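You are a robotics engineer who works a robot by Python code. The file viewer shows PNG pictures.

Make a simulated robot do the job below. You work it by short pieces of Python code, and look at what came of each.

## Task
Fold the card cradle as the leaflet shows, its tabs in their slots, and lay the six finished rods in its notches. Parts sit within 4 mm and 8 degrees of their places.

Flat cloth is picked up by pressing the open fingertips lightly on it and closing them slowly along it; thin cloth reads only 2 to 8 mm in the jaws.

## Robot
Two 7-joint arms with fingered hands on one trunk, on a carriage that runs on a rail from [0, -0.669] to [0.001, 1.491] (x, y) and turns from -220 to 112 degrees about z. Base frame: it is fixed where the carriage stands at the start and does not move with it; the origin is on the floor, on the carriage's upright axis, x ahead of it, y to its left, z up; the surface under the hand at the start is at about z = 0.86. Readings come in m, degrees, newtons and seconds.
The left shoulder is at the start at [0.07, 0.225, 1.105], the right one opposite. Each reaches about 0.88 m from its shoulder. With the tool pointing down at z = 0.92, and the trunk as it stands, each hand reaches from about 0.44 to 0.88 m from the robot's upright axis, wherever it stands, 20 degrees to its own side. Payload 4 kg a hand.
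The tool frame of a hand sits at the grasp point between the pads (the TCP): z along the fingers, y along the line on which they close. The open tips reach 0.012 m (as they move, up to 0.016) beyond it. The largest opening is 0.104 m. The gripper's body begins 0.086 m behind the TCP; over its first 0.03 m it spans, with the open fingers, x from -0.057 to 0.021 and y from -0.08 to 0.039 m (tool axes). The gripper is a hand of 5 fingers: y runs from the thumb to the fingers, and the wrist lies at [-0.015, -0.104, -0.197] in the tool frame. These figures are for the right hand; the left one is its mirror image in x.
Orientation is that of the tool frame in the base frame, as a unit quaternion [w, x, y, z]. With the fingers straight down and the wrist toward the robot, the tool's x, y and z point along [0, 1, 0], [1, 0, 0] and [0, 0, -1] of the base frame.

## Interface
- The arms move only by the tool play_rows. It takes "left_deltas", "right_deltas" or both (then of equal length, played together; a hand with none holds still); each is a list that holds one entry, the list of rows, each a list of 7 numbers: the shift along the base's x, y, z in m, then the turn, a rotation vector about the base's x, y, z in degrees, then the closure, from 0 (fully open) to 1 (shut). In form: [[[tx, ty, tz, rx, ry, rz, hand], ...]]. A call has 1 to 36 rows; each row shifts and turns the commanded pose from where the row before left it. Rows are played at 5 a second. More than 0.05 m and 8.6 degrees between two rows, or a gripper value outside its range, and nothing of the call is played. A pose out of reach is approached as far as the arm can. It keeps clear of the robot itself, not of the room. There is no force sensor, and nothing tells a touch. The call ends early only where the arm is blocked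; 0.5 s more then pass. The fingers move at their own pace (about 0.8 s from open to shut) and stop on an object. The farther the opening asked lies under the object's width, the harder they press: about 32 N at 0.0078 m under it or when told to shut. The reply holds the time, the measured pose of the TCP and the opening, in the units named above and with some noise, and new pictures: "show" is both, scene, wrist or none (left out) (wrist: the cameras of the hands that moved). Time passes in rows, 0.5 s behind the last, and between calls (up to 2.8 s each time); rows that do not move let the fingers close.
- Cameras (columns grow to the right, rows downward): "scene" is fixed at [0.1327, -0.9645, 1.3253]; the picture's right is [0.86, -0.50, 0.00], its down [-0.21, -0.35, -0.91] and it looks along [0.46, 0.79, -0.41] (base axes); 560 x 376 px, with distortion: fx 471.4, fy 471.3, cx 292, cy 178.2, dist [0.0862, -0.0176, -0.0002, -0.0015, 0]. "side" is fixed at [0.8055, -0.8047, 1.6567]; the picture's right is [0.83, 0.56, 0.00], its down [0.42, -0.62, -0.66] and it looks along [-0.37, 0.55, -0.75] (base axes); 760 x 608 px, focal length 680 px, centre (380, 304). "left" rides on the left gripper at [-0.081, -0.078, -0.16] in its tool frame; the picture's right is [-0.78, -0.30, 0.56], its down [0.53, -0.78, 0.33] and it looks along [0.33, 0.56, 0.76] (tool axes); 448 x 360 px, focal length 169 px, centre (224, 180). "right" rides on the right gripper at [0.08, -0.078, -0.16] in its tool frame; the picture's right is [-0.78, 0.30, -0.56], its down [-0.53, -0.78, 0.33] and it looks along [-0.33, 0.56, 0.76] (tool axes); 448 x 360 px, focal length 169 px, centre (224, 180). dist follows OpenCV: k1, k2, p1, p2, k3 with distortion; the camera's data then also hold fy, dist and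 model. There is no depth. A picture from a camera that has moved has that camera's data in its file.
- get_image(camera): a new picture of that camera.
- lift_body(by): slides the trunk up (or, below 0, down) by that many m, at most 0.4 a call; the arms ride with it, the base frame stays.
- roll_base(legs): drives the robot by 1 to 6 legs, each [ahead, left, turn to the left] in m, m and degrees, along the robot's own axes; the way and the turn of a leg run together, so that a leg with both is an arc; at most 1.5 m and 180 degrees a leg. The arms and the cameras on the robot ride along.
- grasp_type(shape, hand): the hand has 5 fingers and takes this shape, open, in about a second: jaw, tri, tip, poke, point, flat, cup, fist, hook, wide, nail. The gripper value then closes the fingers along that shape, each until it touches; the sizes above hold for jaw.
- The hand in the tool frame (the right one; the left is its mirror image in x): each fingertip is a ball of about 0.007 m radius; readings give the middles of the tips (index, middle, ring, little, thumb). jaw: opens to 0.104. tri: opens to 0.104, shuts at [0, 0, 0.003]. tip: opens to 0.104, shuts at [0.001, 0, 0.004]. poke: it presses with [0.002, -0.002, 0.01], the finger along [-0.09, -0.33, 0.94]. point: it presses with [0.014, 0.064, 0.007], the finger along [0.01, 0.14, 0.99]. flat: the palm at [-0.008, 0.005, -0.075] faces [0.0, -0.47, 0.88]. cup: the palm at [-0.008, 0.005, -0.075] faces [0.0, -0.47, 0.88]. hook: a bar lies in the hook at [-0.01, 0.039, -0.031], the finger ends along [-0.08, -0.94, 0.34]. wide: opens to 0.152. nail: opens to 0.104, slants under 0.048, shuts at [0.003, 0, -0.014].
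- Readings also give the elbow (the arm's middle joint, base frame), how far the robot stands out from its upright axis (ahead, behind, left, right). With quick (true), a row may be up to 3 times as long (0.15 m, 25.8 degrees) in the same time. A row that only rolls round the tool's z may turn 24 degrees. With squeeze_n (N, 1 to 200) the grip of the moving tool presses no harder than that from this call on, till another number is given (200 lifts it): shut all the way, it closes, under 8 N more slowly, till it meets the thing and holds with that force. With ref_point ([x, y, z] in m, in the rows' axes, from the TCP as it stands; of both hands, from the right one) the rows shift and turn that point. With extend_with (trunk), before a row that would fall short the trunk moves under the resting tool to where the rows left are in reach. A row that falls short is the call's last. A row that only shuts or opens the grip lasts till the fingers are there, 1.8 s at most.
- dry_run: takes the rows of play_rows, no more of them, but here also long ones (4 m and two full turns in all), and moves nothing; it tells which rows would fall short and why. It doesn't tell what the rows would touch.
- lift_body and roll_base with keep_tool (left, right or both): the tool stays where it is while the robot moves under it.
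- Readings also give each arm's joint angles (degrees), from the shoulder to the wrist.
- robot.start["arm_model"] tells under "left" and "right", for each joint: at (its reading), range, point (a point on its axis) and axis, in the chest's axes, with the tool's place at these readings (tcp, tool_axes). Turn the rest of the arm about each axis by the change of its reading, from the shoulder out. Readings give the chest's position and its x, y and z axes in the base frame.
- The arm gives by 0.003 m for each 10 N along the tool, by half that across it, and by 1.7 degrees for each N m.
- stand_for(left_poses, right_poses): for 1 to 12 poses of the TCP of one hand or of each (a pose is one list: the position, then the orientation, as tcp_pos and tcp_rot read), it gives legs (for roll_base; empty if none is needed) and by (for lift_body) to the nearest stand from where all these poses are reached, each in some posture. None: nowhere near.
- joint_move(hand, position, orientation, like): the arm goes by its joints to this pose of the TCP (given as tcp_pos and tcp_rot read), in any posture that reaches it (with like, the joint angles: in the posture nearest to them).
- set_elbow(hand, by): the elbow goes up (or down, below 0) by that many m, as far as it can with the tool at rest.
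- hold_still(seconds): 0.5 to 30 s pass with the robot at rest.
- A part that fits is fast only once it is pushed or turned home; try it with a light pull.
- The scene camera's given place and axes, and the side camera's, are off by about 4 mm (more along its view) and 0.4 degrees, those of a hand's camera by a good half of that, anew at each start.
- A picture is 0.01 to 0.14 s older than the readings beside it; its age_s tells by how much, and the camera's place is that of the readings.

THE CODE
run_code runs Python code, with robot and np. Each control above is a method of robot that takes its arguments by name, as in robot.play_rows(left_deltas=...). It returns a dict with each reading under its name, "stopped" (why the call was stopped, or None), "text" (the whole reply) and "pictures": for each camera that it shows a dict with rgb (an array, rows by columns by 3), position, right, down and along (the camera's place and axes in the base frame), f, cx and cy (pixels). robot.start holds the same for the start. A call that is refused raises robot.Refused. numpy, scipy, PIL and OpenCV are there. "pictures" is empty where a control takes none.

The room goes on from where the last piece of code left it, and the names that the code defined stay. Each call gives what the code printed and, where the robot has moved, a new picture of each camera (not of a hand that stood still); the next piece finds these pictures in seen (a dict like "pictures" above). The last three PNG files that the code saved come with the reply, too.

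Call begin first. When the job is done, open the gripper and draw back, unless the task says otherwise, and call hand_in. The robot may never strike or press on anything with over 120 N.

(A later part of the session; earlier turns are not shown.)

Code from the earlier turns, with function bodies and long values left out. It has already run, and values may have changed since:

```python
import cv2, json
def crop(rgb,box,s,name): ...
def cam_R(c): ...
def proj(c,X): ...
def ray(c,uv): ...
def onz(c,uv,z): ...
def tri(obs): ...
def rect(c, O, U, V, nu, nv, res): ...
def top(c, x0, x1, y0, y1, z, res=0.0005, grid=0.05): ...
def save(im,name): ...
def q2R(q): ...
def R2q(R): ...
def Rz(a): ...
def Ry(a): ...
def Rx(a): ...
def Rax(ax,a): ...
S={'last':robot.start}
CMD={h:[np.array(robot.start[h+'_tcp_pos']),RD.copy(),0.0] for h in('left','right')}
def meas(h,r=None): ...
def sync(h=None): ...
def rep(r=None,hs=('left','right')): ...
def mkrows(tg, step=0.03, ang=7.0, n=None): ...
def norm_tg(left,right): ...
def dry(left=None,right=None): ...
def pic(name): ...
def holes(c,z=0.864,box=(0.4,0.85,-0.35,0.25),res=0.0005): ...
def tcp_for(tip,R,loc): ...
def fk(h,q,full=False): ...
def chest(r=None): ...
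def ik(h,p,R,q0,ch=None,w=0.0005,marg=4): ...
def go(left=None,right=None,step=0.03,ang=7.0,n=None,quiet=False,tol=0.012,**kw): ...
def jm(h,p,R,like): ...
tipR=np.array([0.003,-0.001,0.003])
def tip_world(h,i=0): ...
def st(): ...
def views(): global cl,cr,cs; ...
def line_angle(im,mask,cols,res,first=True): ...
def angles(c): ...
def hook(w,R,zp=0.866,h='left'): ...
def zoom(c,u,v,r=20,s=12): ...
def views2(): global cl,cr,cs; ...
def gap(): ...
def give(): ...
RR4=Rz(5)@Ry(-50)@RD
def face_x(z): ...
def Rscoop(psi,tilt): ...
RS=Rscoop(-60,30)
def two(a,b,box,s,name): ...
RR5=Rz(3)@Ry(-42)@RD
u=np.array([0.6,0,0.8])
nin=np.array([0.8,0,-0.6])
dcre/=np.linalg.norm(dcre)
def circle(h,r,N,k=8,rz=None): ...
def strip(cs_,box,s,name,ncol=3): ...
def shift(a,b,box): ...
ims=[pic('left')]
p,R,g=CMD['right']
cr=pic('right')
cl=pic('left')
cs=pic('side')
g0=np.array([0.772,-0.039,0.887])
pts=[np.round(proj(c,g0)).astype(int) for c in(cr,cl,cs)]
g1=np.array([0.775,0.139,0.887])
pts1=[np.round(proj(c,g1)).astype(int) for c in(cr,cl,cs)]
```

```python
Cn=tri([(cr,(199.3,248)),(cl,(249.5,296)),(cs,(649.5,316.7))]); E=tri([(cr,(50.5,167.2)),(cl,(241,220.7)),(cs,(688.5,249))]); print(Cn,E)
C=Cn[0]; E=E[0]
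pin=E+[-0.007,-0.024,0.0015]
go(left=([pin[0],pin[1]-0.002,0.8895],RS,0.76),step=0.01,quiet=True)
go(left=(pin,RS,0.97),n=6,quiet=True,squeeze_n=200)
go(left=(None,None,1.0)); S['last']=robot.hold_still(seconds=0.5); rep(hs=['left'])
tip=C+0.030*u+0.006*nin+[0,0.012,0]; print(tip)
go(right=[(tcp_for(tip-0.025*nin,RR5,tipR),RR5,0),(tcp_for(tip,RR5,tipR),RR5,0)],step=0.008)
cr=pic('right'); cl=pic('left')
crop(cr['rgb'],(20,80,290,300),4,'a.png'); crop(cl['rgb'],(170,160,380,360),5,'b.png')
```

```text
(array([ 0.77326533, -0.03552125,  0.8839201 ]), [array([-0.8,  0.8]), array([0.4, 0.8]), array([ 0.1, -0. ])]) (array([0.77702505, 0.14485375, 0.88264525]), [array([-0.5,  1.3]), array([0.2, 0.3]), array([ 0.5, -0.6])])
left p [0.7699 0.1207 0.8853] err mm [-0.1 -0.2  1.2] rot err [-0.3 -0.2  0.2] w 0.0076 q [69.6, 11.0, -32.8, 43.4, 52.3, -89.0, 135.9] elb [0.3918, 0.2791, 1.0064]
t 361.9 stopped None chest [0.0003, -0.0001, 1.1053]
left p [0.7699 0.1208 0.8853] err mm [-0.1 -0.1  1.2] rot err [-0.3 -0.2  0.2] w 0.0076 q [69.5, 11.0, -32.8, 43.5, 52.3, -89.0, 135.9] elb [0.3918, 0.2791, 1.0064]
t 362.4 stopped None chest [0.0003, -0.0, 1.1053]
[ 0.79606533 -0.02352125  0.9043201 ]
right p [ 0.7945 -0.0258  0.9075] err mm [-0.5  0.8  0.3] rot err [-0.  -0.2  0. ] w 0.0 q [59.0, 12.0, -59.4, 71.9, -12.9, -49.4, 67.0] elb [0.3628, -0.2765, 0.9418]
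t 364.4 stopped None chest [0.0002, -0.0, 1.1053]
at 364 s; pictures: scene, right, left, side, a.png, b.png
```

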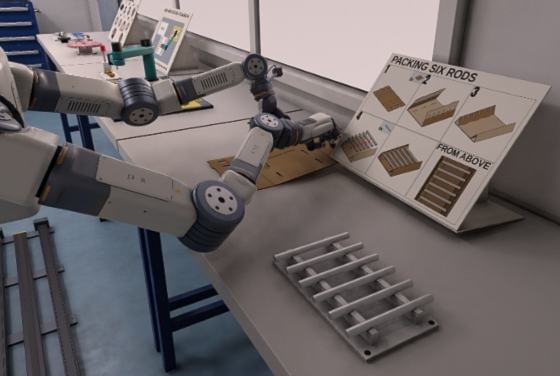

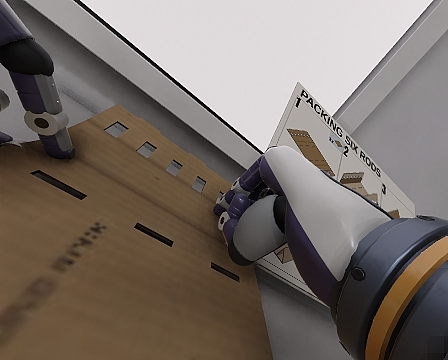

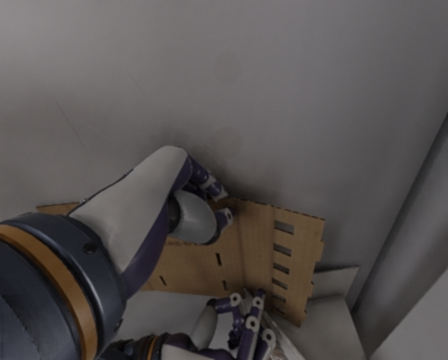

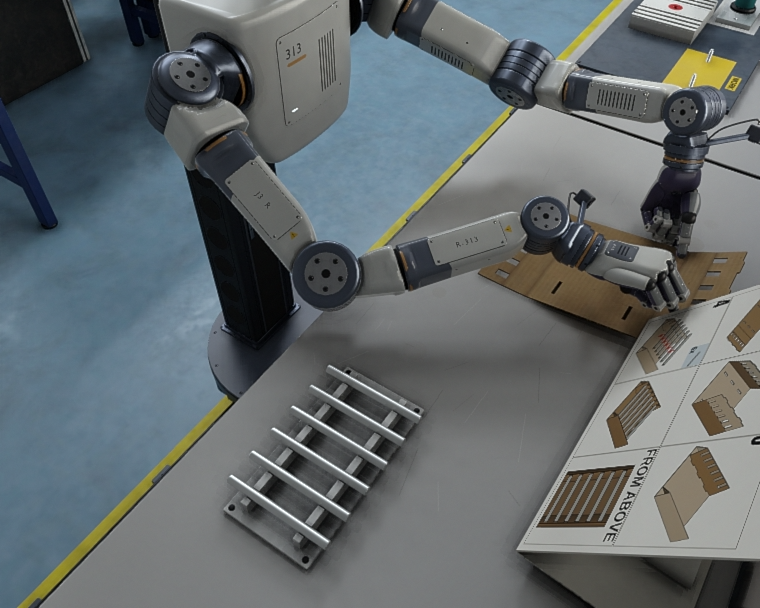

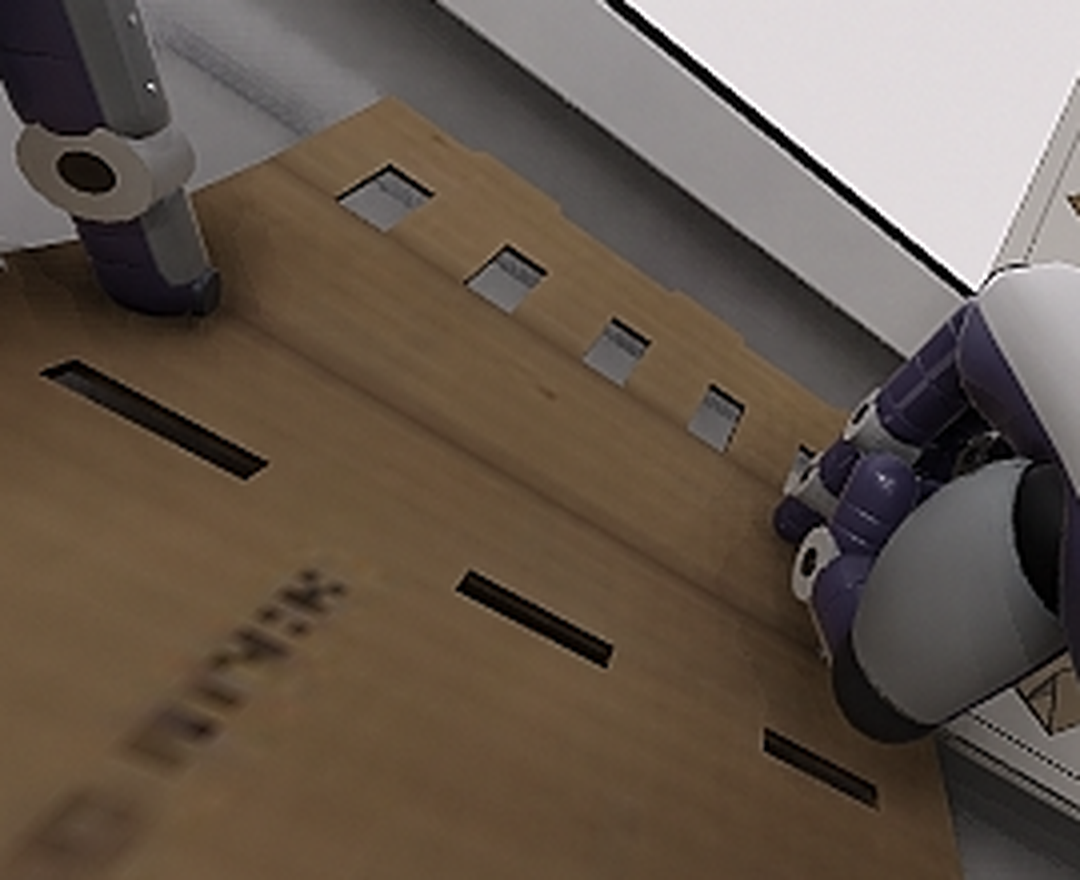

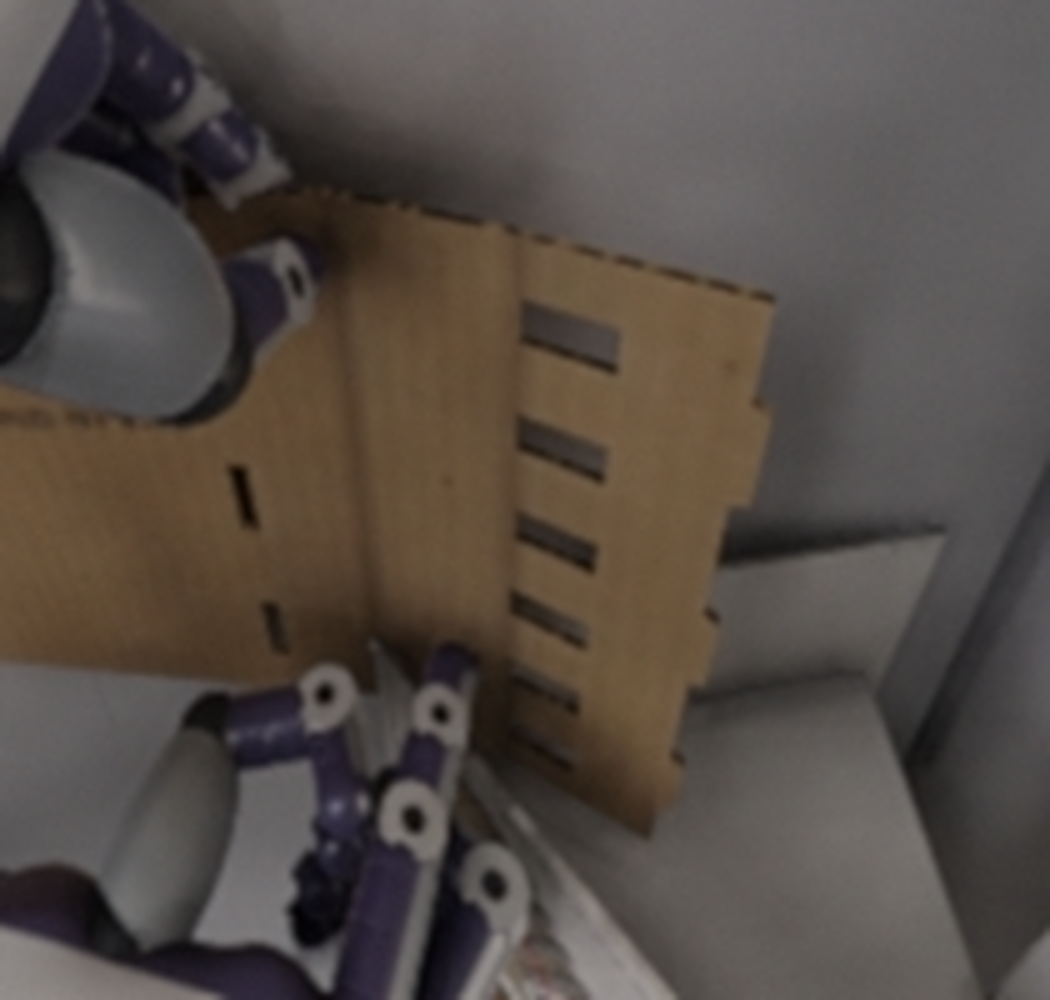

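```python
p,R,g=CMD['right']; go(right=(p+0.007*u-0.001*nin,R,0),step=0.004,quiet=True)
cr0=pic('right'); cl0=pic('left')
def state(tag=''):
    a,b=meas('left')[0],meas('right')[0]
    print(tag,np.round(a,4),np.round(b,4),'dy %.1f'%((a[1]-b[1])*1000),give(),S['last']['left_gripper_width'])
for i in range(9):
    p,R,g=CMD['left']
    go(left=(p+0.0025*dcre,R,1),n=2,quiet=True); state(i)
    if give()[0]<-6: break
cr1=pic('right')
for i in range(5):
    pl,Rl,_=CMD['left']; pr,Rr,_=CMD['right']
    go(left=(pl-[0,0,0.001],Rl,1),right=(pr-[0,0,0.0015],Rr,0),n=3,quiet=True); state('down')
cr=pic('right'); cl=pic('left'); cs=pic('side')
two(cr1,cr,(20,80,290,300),3,'a.png'); two(cl0,cl,(170,160,380,360),3.5,'b.png')
```

```text
0 [0.7698 0.1211 0.8852] [ 0.7985 -0.027   0.9133] dy 148.1 (np.float64(-1.8), array([-0.3, -2.3,  1.1]), array([ 0.1, -0.4, -0.1])) 0.0074
1 [0.7691 0.1233 0.886 ] [ 0.7982 -0.027   0.9136] dy 150.3 (np.float64(-2.1), array([-1. , -2.6,  1.9]), array([-0.2, -0.4,  0.2])) 0.0072
2 [0.7695 0.1258 0.8839] [ 0.7983 -0.027   0.9135] dy 152.8 (np.float64(-2.1), array([-0.6, -2.6, -0.2]), array([-0.1, -0.4,  0.1])) 0.0072
3 [0.7693 0.1287 0.8863] [ 0.7983 -0.027   0.9135] dy 155.7 (np.float64(-1.7), array([-0.8, -2.2,  2.2]), array([-0.1, -0.4,  0.1])) 0.0072
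4 [0.7702 0.132  0.8849] [ 0.7983 -0.027   0.9136] dy 159.0 (np.float64(-0.9), array([ 0. , -1.4,  0.8]), array([-0.1, -0.4,  0.2])) 0.0072
5 [0.7701 0.1334 0.8846] [ 0.7983 -0.0269  0.9136] dy 160.3 (np.float64(-2.1), array([-0.1, -2.5,  0.5]), array([-0.1, -0.3,  0.2])) 0.0072
6 [0.7692 0.1355 0.8848] [ 0.7982 -0.0265  0.9136] dy 162.0 (np.float64(-2.9), array([-1. , -2.9,  0.7]), array([-0.2,  0.1,  0.2])) 0.0074
7 [0.7699 0.1361 0.8853] [ 0.7977 -0.0256  0.9145] dy 161.7 (np.float64(-5.7), array([-0.4, -4.8,  1.2]), array([-0.7,  1. ,  1.1])) 0.0074
8 [0.7694 0.1388 0.8861] [ 0.7979 -0.0251  0.9137] dy 163.9 (np.float64(-6.0), array([-0.9, -4.6,  2. ]), array([-0.5,  1.5,  0.3])) 0.0074
down [0.7696 0.139  0.886 ] [ 0.7971 -0.0249  0.9123] dy 163.9 (np.float64(-6.0), array([-0.7, -4.4,  2.9]), array([-1.3,  1.7,  0.4])) 0.0074
down [0.7684 0.1389 0.8849] [ 0.7974 -0.025   0.9118] dy 163.9 (np.float64(-6.0), array([-1.9, -4.5,  2.8]), array([-1. ,  1.6,  1.4])) 0.0074
down [0.7683 0.139  0.8845] [ 0.7973 -0.0239  0.9108] dy 162.9 (np.float64(-7.0), array([-2. , -4.4,  3.4]), array([-1.1,  2.7,  1.9])) 0.0073
down [0.7683 0.139  0.8845] [ 0.7966 -0.0235  0.9095] dy 162.5 (np.float64(-7.4), array([-2. , -4.4,  4.4]), array([-1.8,  3.1,  2.1])) 0.0073
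down [0.769  0.1386 0.8839] [ 0.797  -0.0241  0.9081] dy 162.7 (np.float64(-7.2), array([-1.3, -4.8,  4.8]), array([-1.4,  2.5,  2.2])) 0.0072
at 376 s; pictures: scene, left, side, a.png, b.png
```

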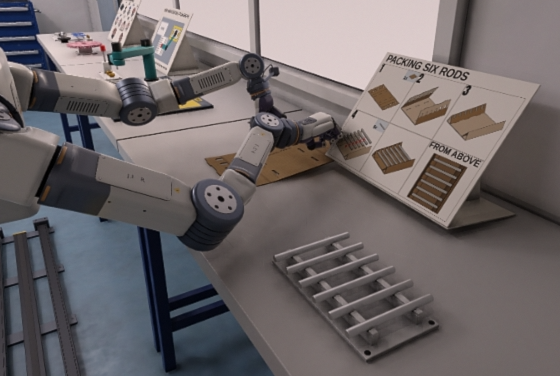

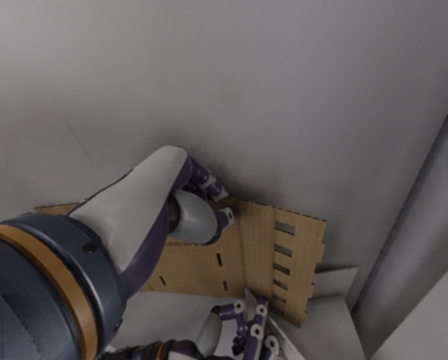

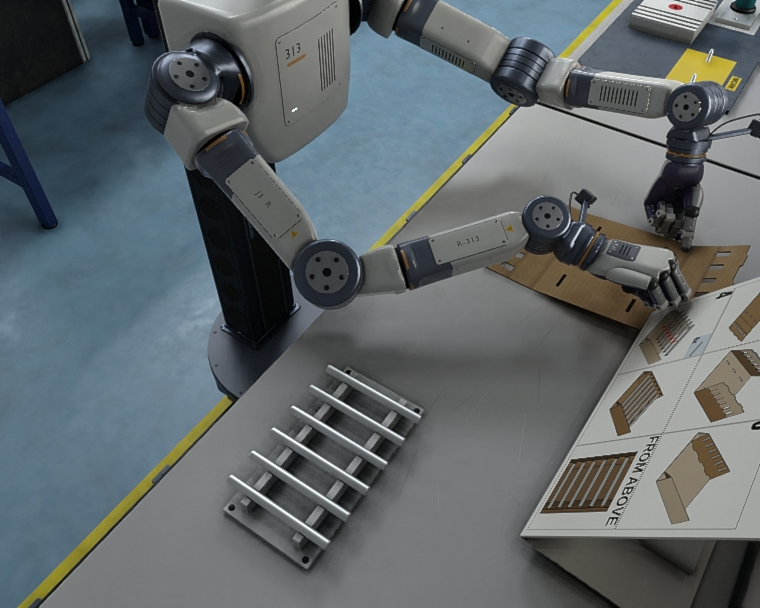

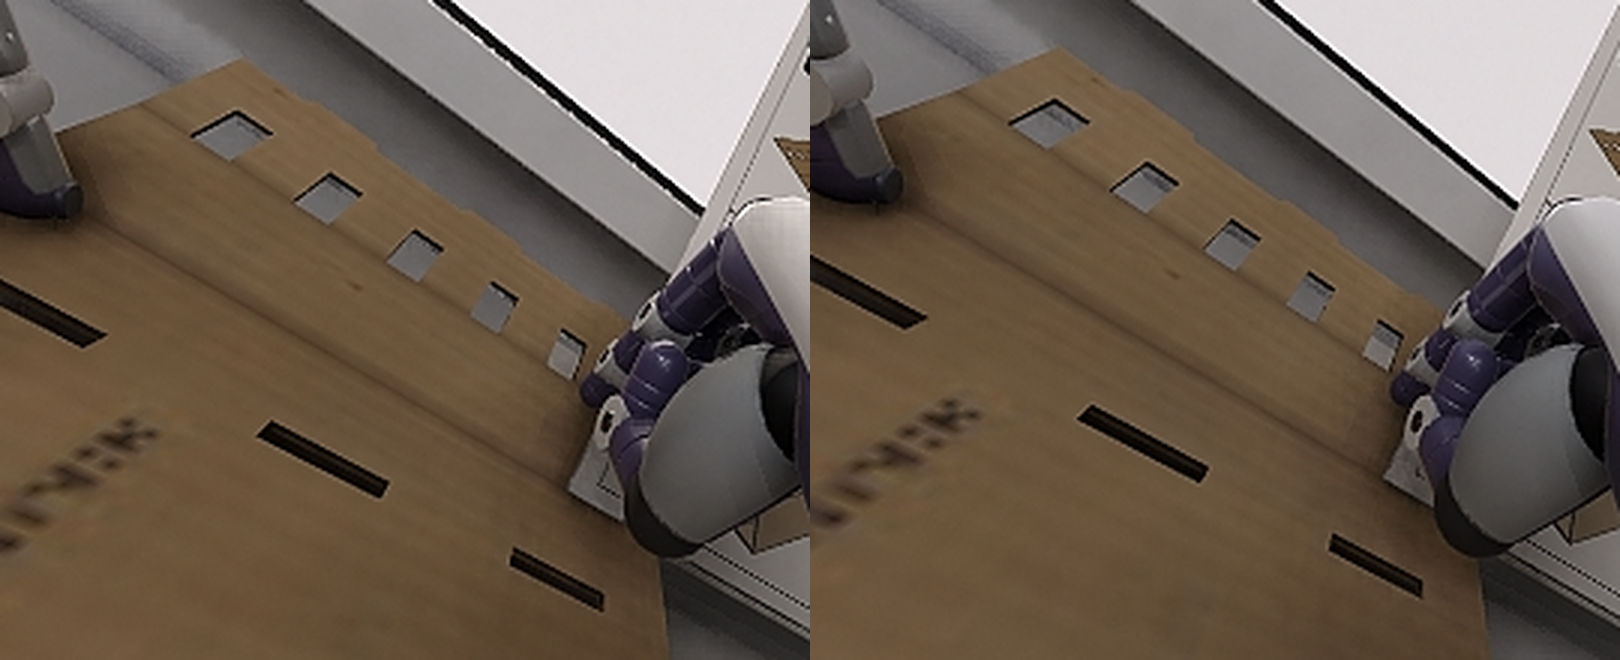

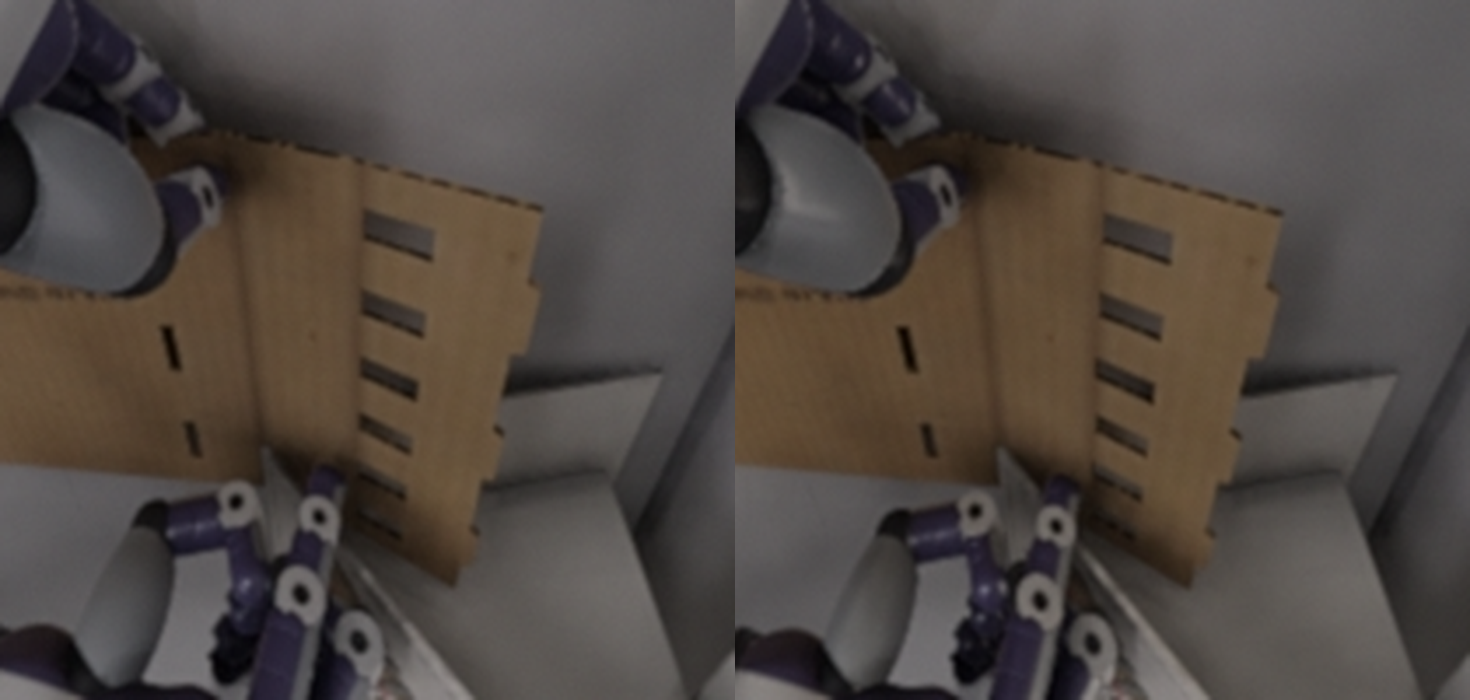

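```python
pl,Rl,_=CMD['left']; pr,Rr,_=CMD['right']
go(left=(pl+[0,-0.008,0.006],Rl,1),right=(pr+[0,0,0.0075],Rr,0),n=4,quiet=True); state('rel')
pr,Rr,_=CMD['right']
go(right=(pr+[0.004,0.016,0.004],Rr,0),n=4,quiet=True); state('side')
ims=[pic('left')]
for i in range(10):
    pr,Rr,_=CMD['right']
    go(right=(pr+[0.001,0,-0.003],Rr,0),n=2,quiet=True); state(i); print('   tip',np.round(tip_world('right'),4))
    ims.append(pic('left'))
    if give()[2][2]>6: break
strip([ims[k] for k in np.linspace(0,len(ims)-1,6).astype(int)],(190,180,360,350),3.1,'a.png')
```

```text
rel [0.7691 0.1361 0.8861] [ 0.7995 -0.0264  0.9147] dy 162.5 (np.float64(0.6), array([-1.2,  0.7,  1. ]), array([1.1, 0.2, 1.3])) 0.0072
side [0.7691 0.136  0.8865] [ 0.8009 -0.0127  0.9183] dy 148.7 (np.float64(2.8), array([-1.2,  0.6,  1.4]), array([-1.5, -2.1,  0.9])) 0.0072
0 [0.7691 0.136  0.8865] [ 0.803  -0.0112  0.9137] dy 147.2 (np.float64(1.3), array([-1.2,  0.6,  1.4]), array([-0.4, -0.6, -0.7])) 0.0072
   tip [ 0.8054 -0.0097  0.912 ]
1 [0.7691 0.136  0.8864] [ 0.8031 -0.011   0.9119] dy 147.0 (np.float64(1.1), array([-1.2,  0.6,  1.3]), array([-1.3, -0.4,  0.5])) 0.0072
   tip [ 0.8055 -0.0095  0.9102]
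2 [0.769  0.1359 0.8861] [ 0.8031 -0.0112  0.911 ] dy 147.1 (np.float64(1.2), array([-1.3,  0.5,  1. ]), array([-2.3, -0.6,  2.6])) 0.0072
   tip [ 0.8055 -0.0097  0.9093]
3 [0.7691 0.1358 0.8859] [ 0.8033 -0.0113  0.9107] dy 147.1 (np.float64(1.2), array([-1.2,  0.4,  0.8]), array([-3.1, -0.7,  5.3])) 0.0072
   tip [ 0.8057 -0.0098  0.909 ]
4 [0.7688 0.1357 0.8856] [ 0.8062 -0.0106  0.9099] dy 146.3 (np.float64(0.4), array([-1.5,  0.3,  0.5]), array([-1.2, -0. ,  7.5])) 0.0072
   tip [ 0.8064 -0.009   0.9077]
at 383 s; pictures: scene, right, left, side, a.png
```

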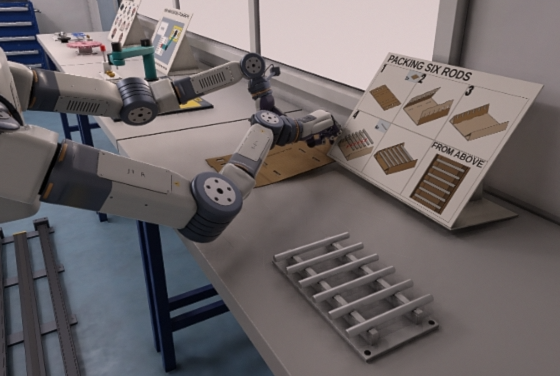

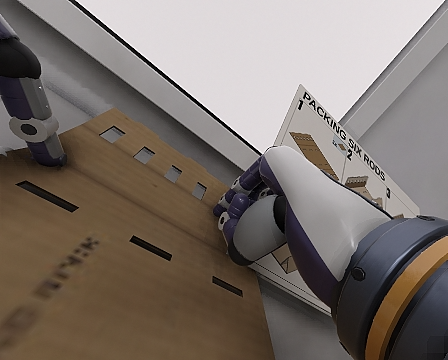

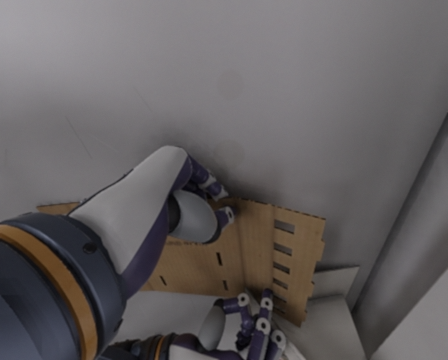

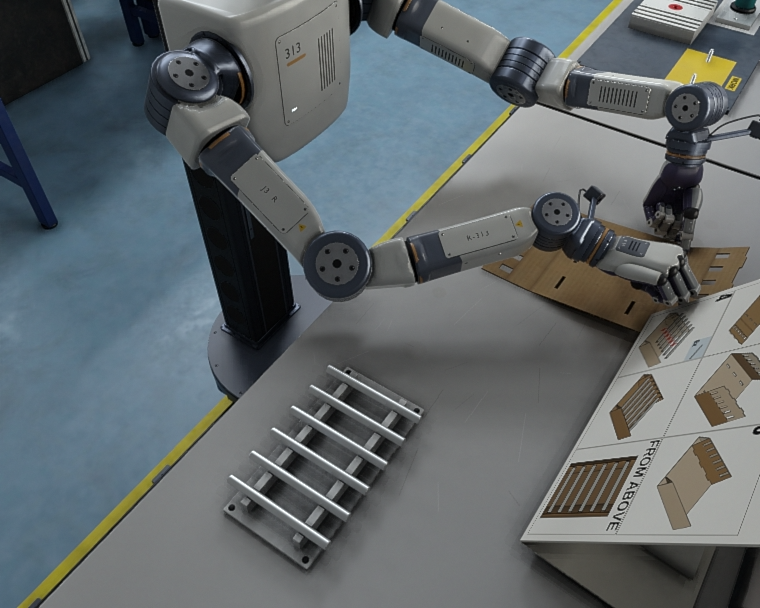

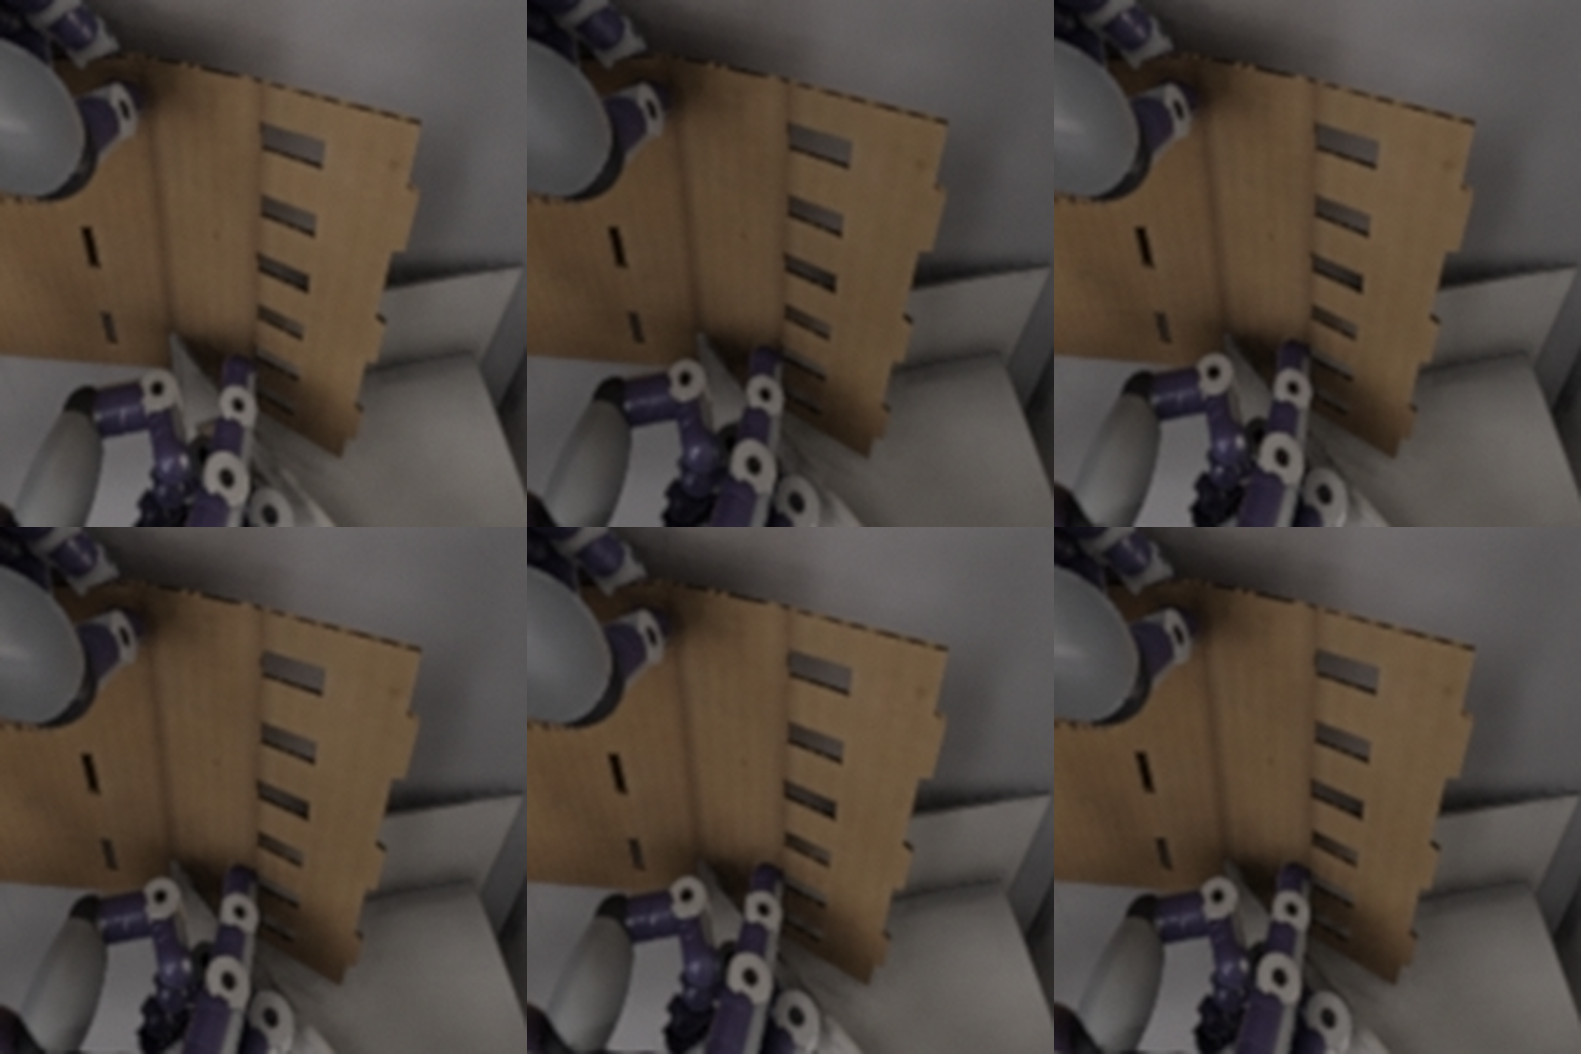

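```python
pr,Rr,_=CMD['right']
go(right=(pr+[-0.008,0,0.018],Rr,0),n=4,quiet=True)
pl,Rl,_=CMD['left']; go(left=(pl+[0,0,0.003],Rl,1),n=2,quiet=True); state('off')
S['last']=robot.hold_still(seconds=0.5)
cr=pic('right'); cl=pic('left'); cs=pic('side'); cc=pic('scene')
g0=np.array([0.772,-0.025,0.885]); g1=np.array([0.765,-0.445,0.885])
save(np.vstack([np.hstack([zoom(c,*np.round(proj(c,g0)).astype(int),20,12) for c in(cl,cs)]),np.hstack([zoom(c,*np.round(proj(c,g1)).astype(int),20,12) for c in(cc,cs)])]),'a.png')
crop(cl['rgb'],(170,160,380,360),5,'b.png')
```

```text
off [0.77   0.1346 0.8894] [ 0.7992 -0.0115  0.92  ] dy 146.1 (np.float64(0.2), array([-0.3, -0.8,  1.3]), array([-0.2, -0.9, -0.4])) 0.0073
at 385 s; pictures: scene, right, left, side, a.png, b.png
```

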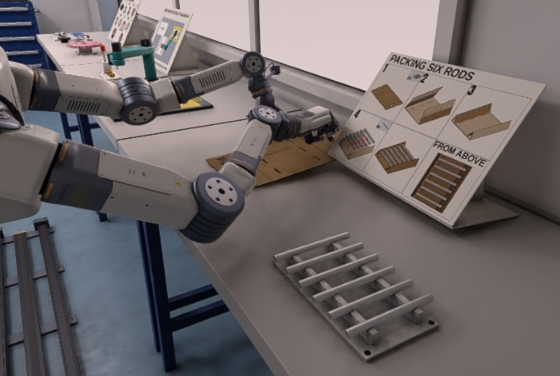

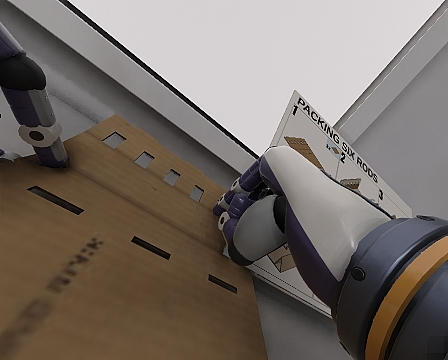

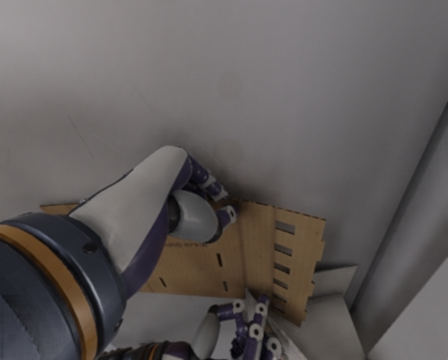

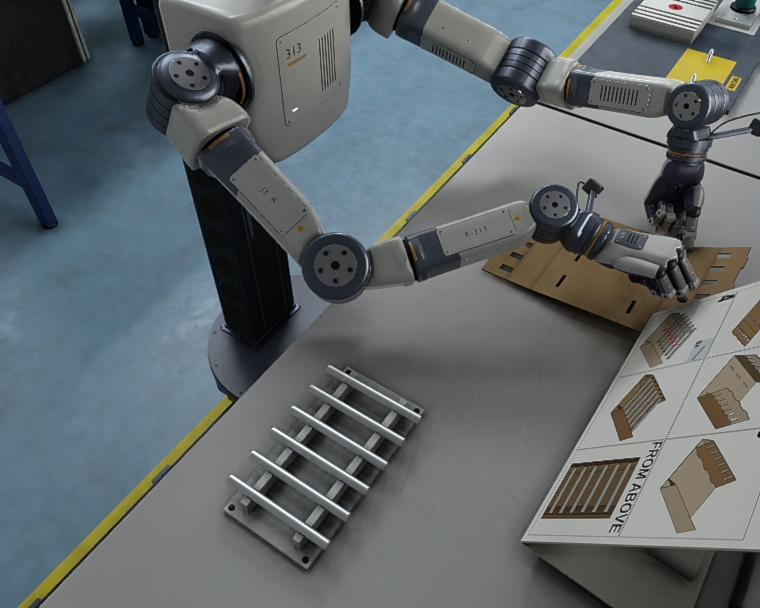

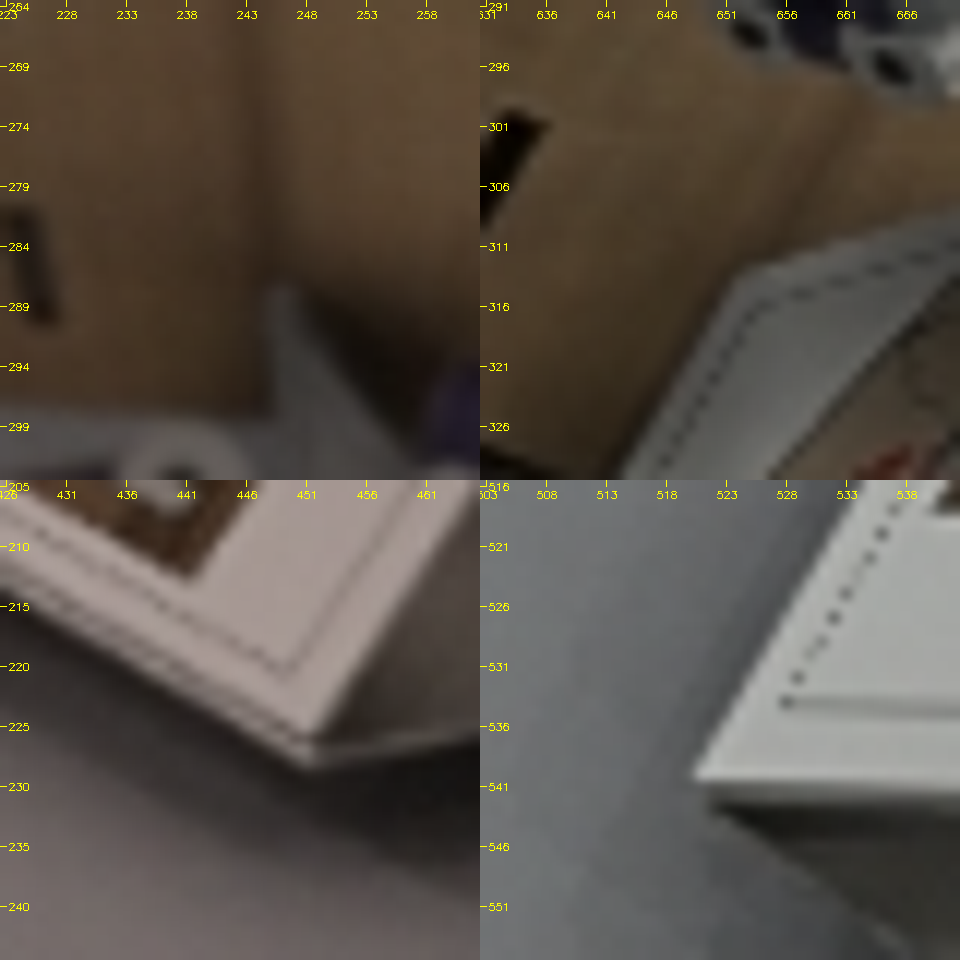

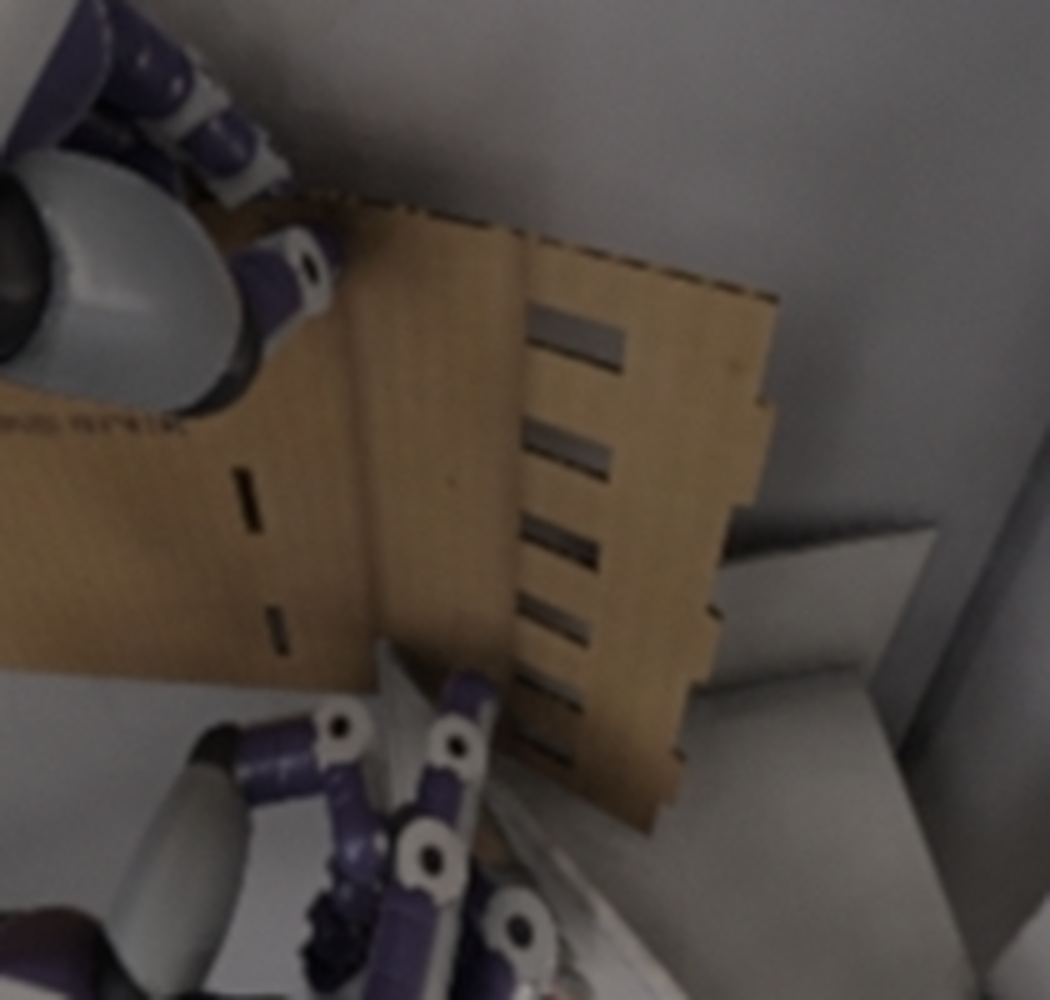

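```python
C=tri([(cl,(245.5,287.3)),(cs,(652,313))])[0]; print(C)
class Tr:
    def __init__(s,c,uv,r=9):
        s.uv=np.array(uv,float); s.r=r; s.T=cv2.getRectSubPix(cv2.cvtColor(c['rgb'],cv2.COLOR_RGB2GRAY),(2*r+1,2*r+1),tuple(s.uv))
    def __call__(s,c,w=25):
        g=cv2.cvtColor(c['rgb'],cv2.COLOR_RGB2GRAY); u0,v0=np.round(s.uv).astype(int); R=s.r+w
        A=cv2.getRectSubPix(g,(2*R+1,2*R+1),(float(u0),float(v0)))
        M=cv2.matchTemplate(A,s.T,cv2.TM_CCOEFF_NORMED); _,mx,_,(a,b)=cv2.minMaxLoc(M)
        def sub(m,i): return 0 if i in(0,len(m)-1) else 0.5*(m[i-1]-m[i+1])/(m[i-1]-2*m[i]+m[i+1])
        s.uv=np.array([u0+a-w+sub(M[b],a),v0+b-w+sub(M[:,a],b)]); s.q=mx; return s.uv
tRFs=Tr(cs,(520.3,540)); tRFc=Tr(cc,(450.7,225.7))
def RF():
    global cs,cc
    cs=pic('side'); cc=pic('scene'); X,e=tri([(cs,tRFs(cs)),(cc,tRFc(cc))]); return np.round(X,4)
print(RF())
tip=C+0.027*u+0.003*nin+[0,0.008,0]
go(right=(tcp_for(tip,RR5,tipR),RR5,0),step=0.004,quiet=True); state('edge')
for i in range(6):
    p,R,g=CMD['left']
    go(left=(p+0.002*dcre,R,1),n=2,quiet=True); state(i)
    if give()[0]<-4: break
print(RF()); ims=[pic('left')]
for i in range(5):
    pl,Rl,_=CMD['left']; pr,Rr,_=CMD['right']
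    go(left=(pl+[0.0007,0,0.003],Ry(-1)@Rl,1),right=(pr+[0.0013,0,0.0042],Rr,0),n=2,quiet=True); state('up'); print('    RF',RF())
    ims.append(pic('left'))
strip(ims,(190,180,360,350),3.1,'a.png')
```

```text
[ 0.77467094 -0.03006456  0.88745381]
[ 0.7647 -0.4542  0.8894]
edge [0.7701 0.1348 0.8892] [ 0.7929 -0.0253  0.9096] dy 160.1 (np.float64(-0.4), array([-0.2, -0.6,  1.1]), array([ 0.7, -0.2, -0.6])) 0.0076
0 [0.769  0.1349 0.8886] [ 0.793  -0.0254  0.9097] dy 160.3 (np.float64(-2.2), array([-1.3, -2.5,  0.5]), array([ 0.8, -0.3, -0.5])) 0.0076
1 [0.7704 0.1373 0.8894] [ 0.7929 -0.0253  0.91  ] dy 162.6 (np.float64(-1.9), array([ 0.1, -2.1,  1.3]), array([ 0.7, -0.2, -0.2])) 0.0076
2 [0.7699 0.1384 0.8871] [ 0.7929 -0.0248  0.9099] dy 163.2 (np.float64(-3.3), array([-0.5, -3. , -1. ]), array([ 0.7,  0.3, -0.3])) 0.0071
3 [0.7713 0.1403 0.8884] [ 0.7926 -0.0256  0.9102] dy 165.9 (np.float64(-2.6), array([ 0.9, -3.1,  0.3]), array([ 0.4, -0.5,  0. ])) 0.0071
4 [0.7703 0.1425 0.8888] [ 0.7935 -0.0241  0.9108] dy 166.6 (np.float64(-3.9), array([-0.1, -2.9,  0.7]), array([1.3, 1. , 0.6])) 0.0071
5 [0.771  0.1411 0.8876] [ 0.792  -0.0232  0.91  ] dy 164.3 (np.float64(-8.2), array([ 0.6, -6.3, -0.5]), array([-0.2,  1.9, -0.2])) 0.007
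[ 0.7616 -0.4474  0.8891]
up [0.7714 0.144  0.8929] [ 0.793  -0.0228  0.9141] dy 166.8 (np.float64(-5.7), array([ 0.3, -3.4,  1.8]), array([-0.5,  2.3, -0.3])) 0.007
    RF [ 0.761  -0.4462  0.8879]
up [0.7711 0.1433 0.8965] [ 0.7931 -0.0246  0.9171] dy 167.9 (np.float64(-4.6), array([-0.7, -4.1,  2.4]), array([-1.7,  0.5, -1.5])) 0.007
    RF [ 0.7606 -0.4466  0.8869]
up [0.7715 0.1428 0.8985] [ 0.7968 -0.0233  0.9215] dy 166.1 (np.float64(-6.4), array([-1. , -4.6,  1.4]), array([ 0.7,  1.8, -1.3])) 0.007
    RF [ 0.7602 -0.4465  0.886 ]
up [0.7733 0.1435 0.9017] [ 0.7982 -0.024   0.9257] dy 167.5 (np.float64(-5.0), array([ 0.1, -3.9,  1.6]), array([ 0.8,  1.1, -1.3])) 0.0071
    RF [ 0.7598 -0.4462  0.8847]
up [0.774  0.1438 0.9042] [ 0.7981 -0.0239  0.9309] dy 167.7 (np.float64(-4.8), array([ 0.1, -3.6,  1.1]), array([-0.6,  1.2, -0.3])) 0.0071
    RF [ 0.7597 -0.4459  0.884 ]
at 396 s; pictures: scene, right, left, side, a.png
```

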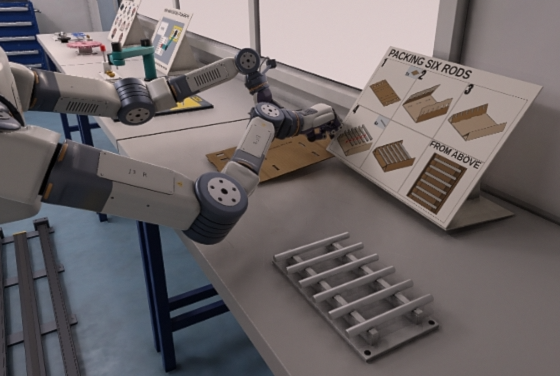

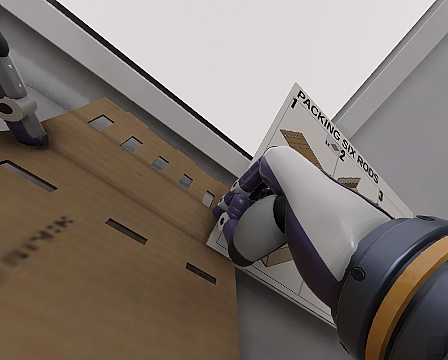

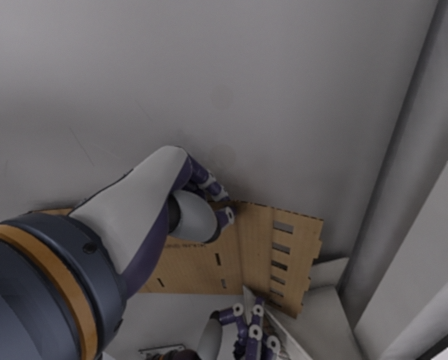

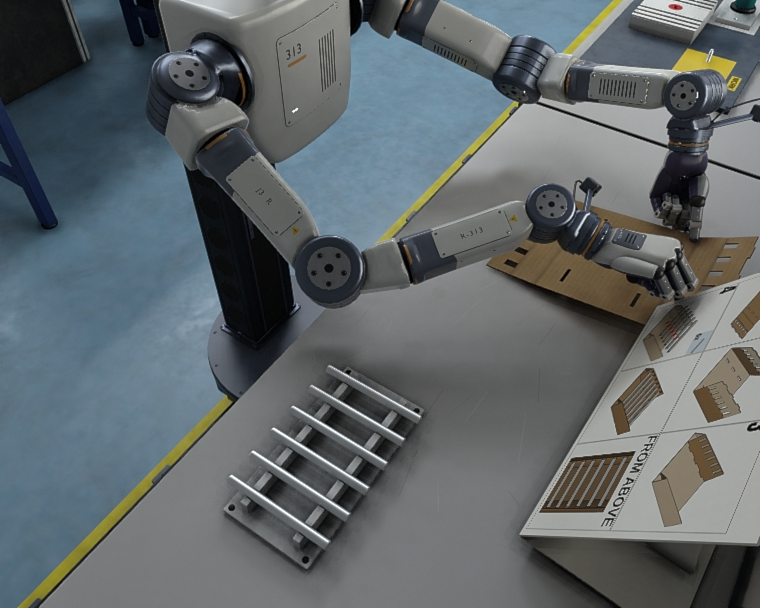

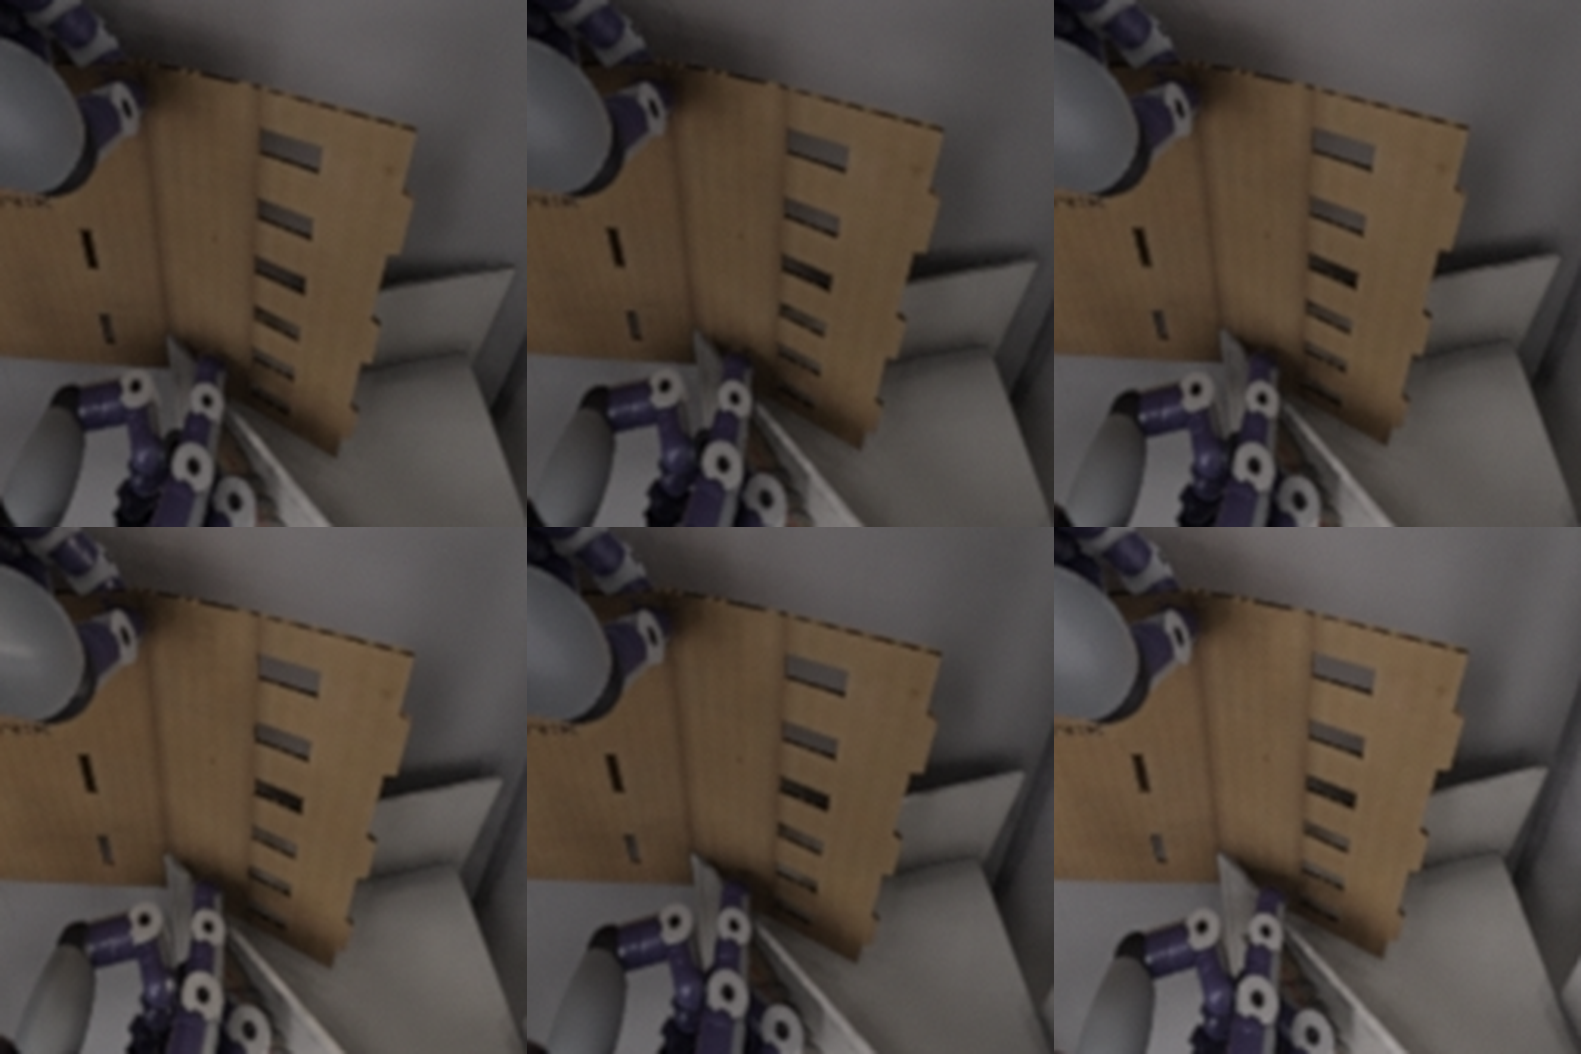

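```python
pl,Rl,_=CMD['left']; pr,Rr,_=CMD['right']
go(left=([pl[0]-0.003,pl[1]-0.005,0.888],RS,1),right=(pr+[-0.003,0.008,0],Rr,0),n=5,quiet=True)
p,R,g=CMD['left']; go(left=(p+[0,0,0.002],R,0.76),n=5,quiet=True)
pr,Rr,_=CMD['right']
go(right=[(pr+[-0.04,0,0.04],Rr,0)],step=0.015,quiet=True)
p,R,g=CMD['left']; go(left=[(p+[-0.003,0.04,0],R,0.76)],step=0.01)
go(right=(tcp_for([0.80,-0.24,1.04],RR4,tipR),RR4,0))
print(RF()); cl=pic('left'); cr=pic('right')
g0=np.array([0.772,-0.025,0.885]); g2=np.array([0.955,-0.025,0.862]);g3=np.array([0.95,-0.45,0.862])
save(np.vstack([np.hstack([zoom(c,*np.round(proj(c,g0)).astype(int),20,12) for c in(cl,cs)]),np.hstack([zoom(cl,*np.round(proj(cl,g2)).astype(int),20,12),zoom(cc,*np.round(proj(cc,g3)).astype(int),20,12)])]),'a.png')
crop(cl['rgb'],(170,160,380,360),5,'b.png')
```

```text
left p [0.768  0.1797 0.8902] err mm [ 0.1 -2.7  0.2] rot err [-0.1 -0.  -0. ] w 0.0254 q [70.0, 16.4, -32.1, 43.4, 55.0, -90.8, 131.3] elb [0.3855, 0.3133, 1.0061]
t 402.6 stopped None chest [-0.0001, -0.0001, 1.1047]
right p [ 0.7985 -0.2442  1.0419] err mm [-0.1 -1.1 -0.8] rot err [-0.  -0.2  0.3] w 0.0 q [64.7, 40.9, -52.5, 84.5, 10.8, -34.8, 53.8] elb [0.3187, -0.4367, 0.9992]
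t 405.0 stopped None chest [0.0003, 0.0008, 1.1031]
[ 0.7602 -0.4495  0.8853]
at 405 s; pictures: scene, right, left, side, a.png, b.png
```

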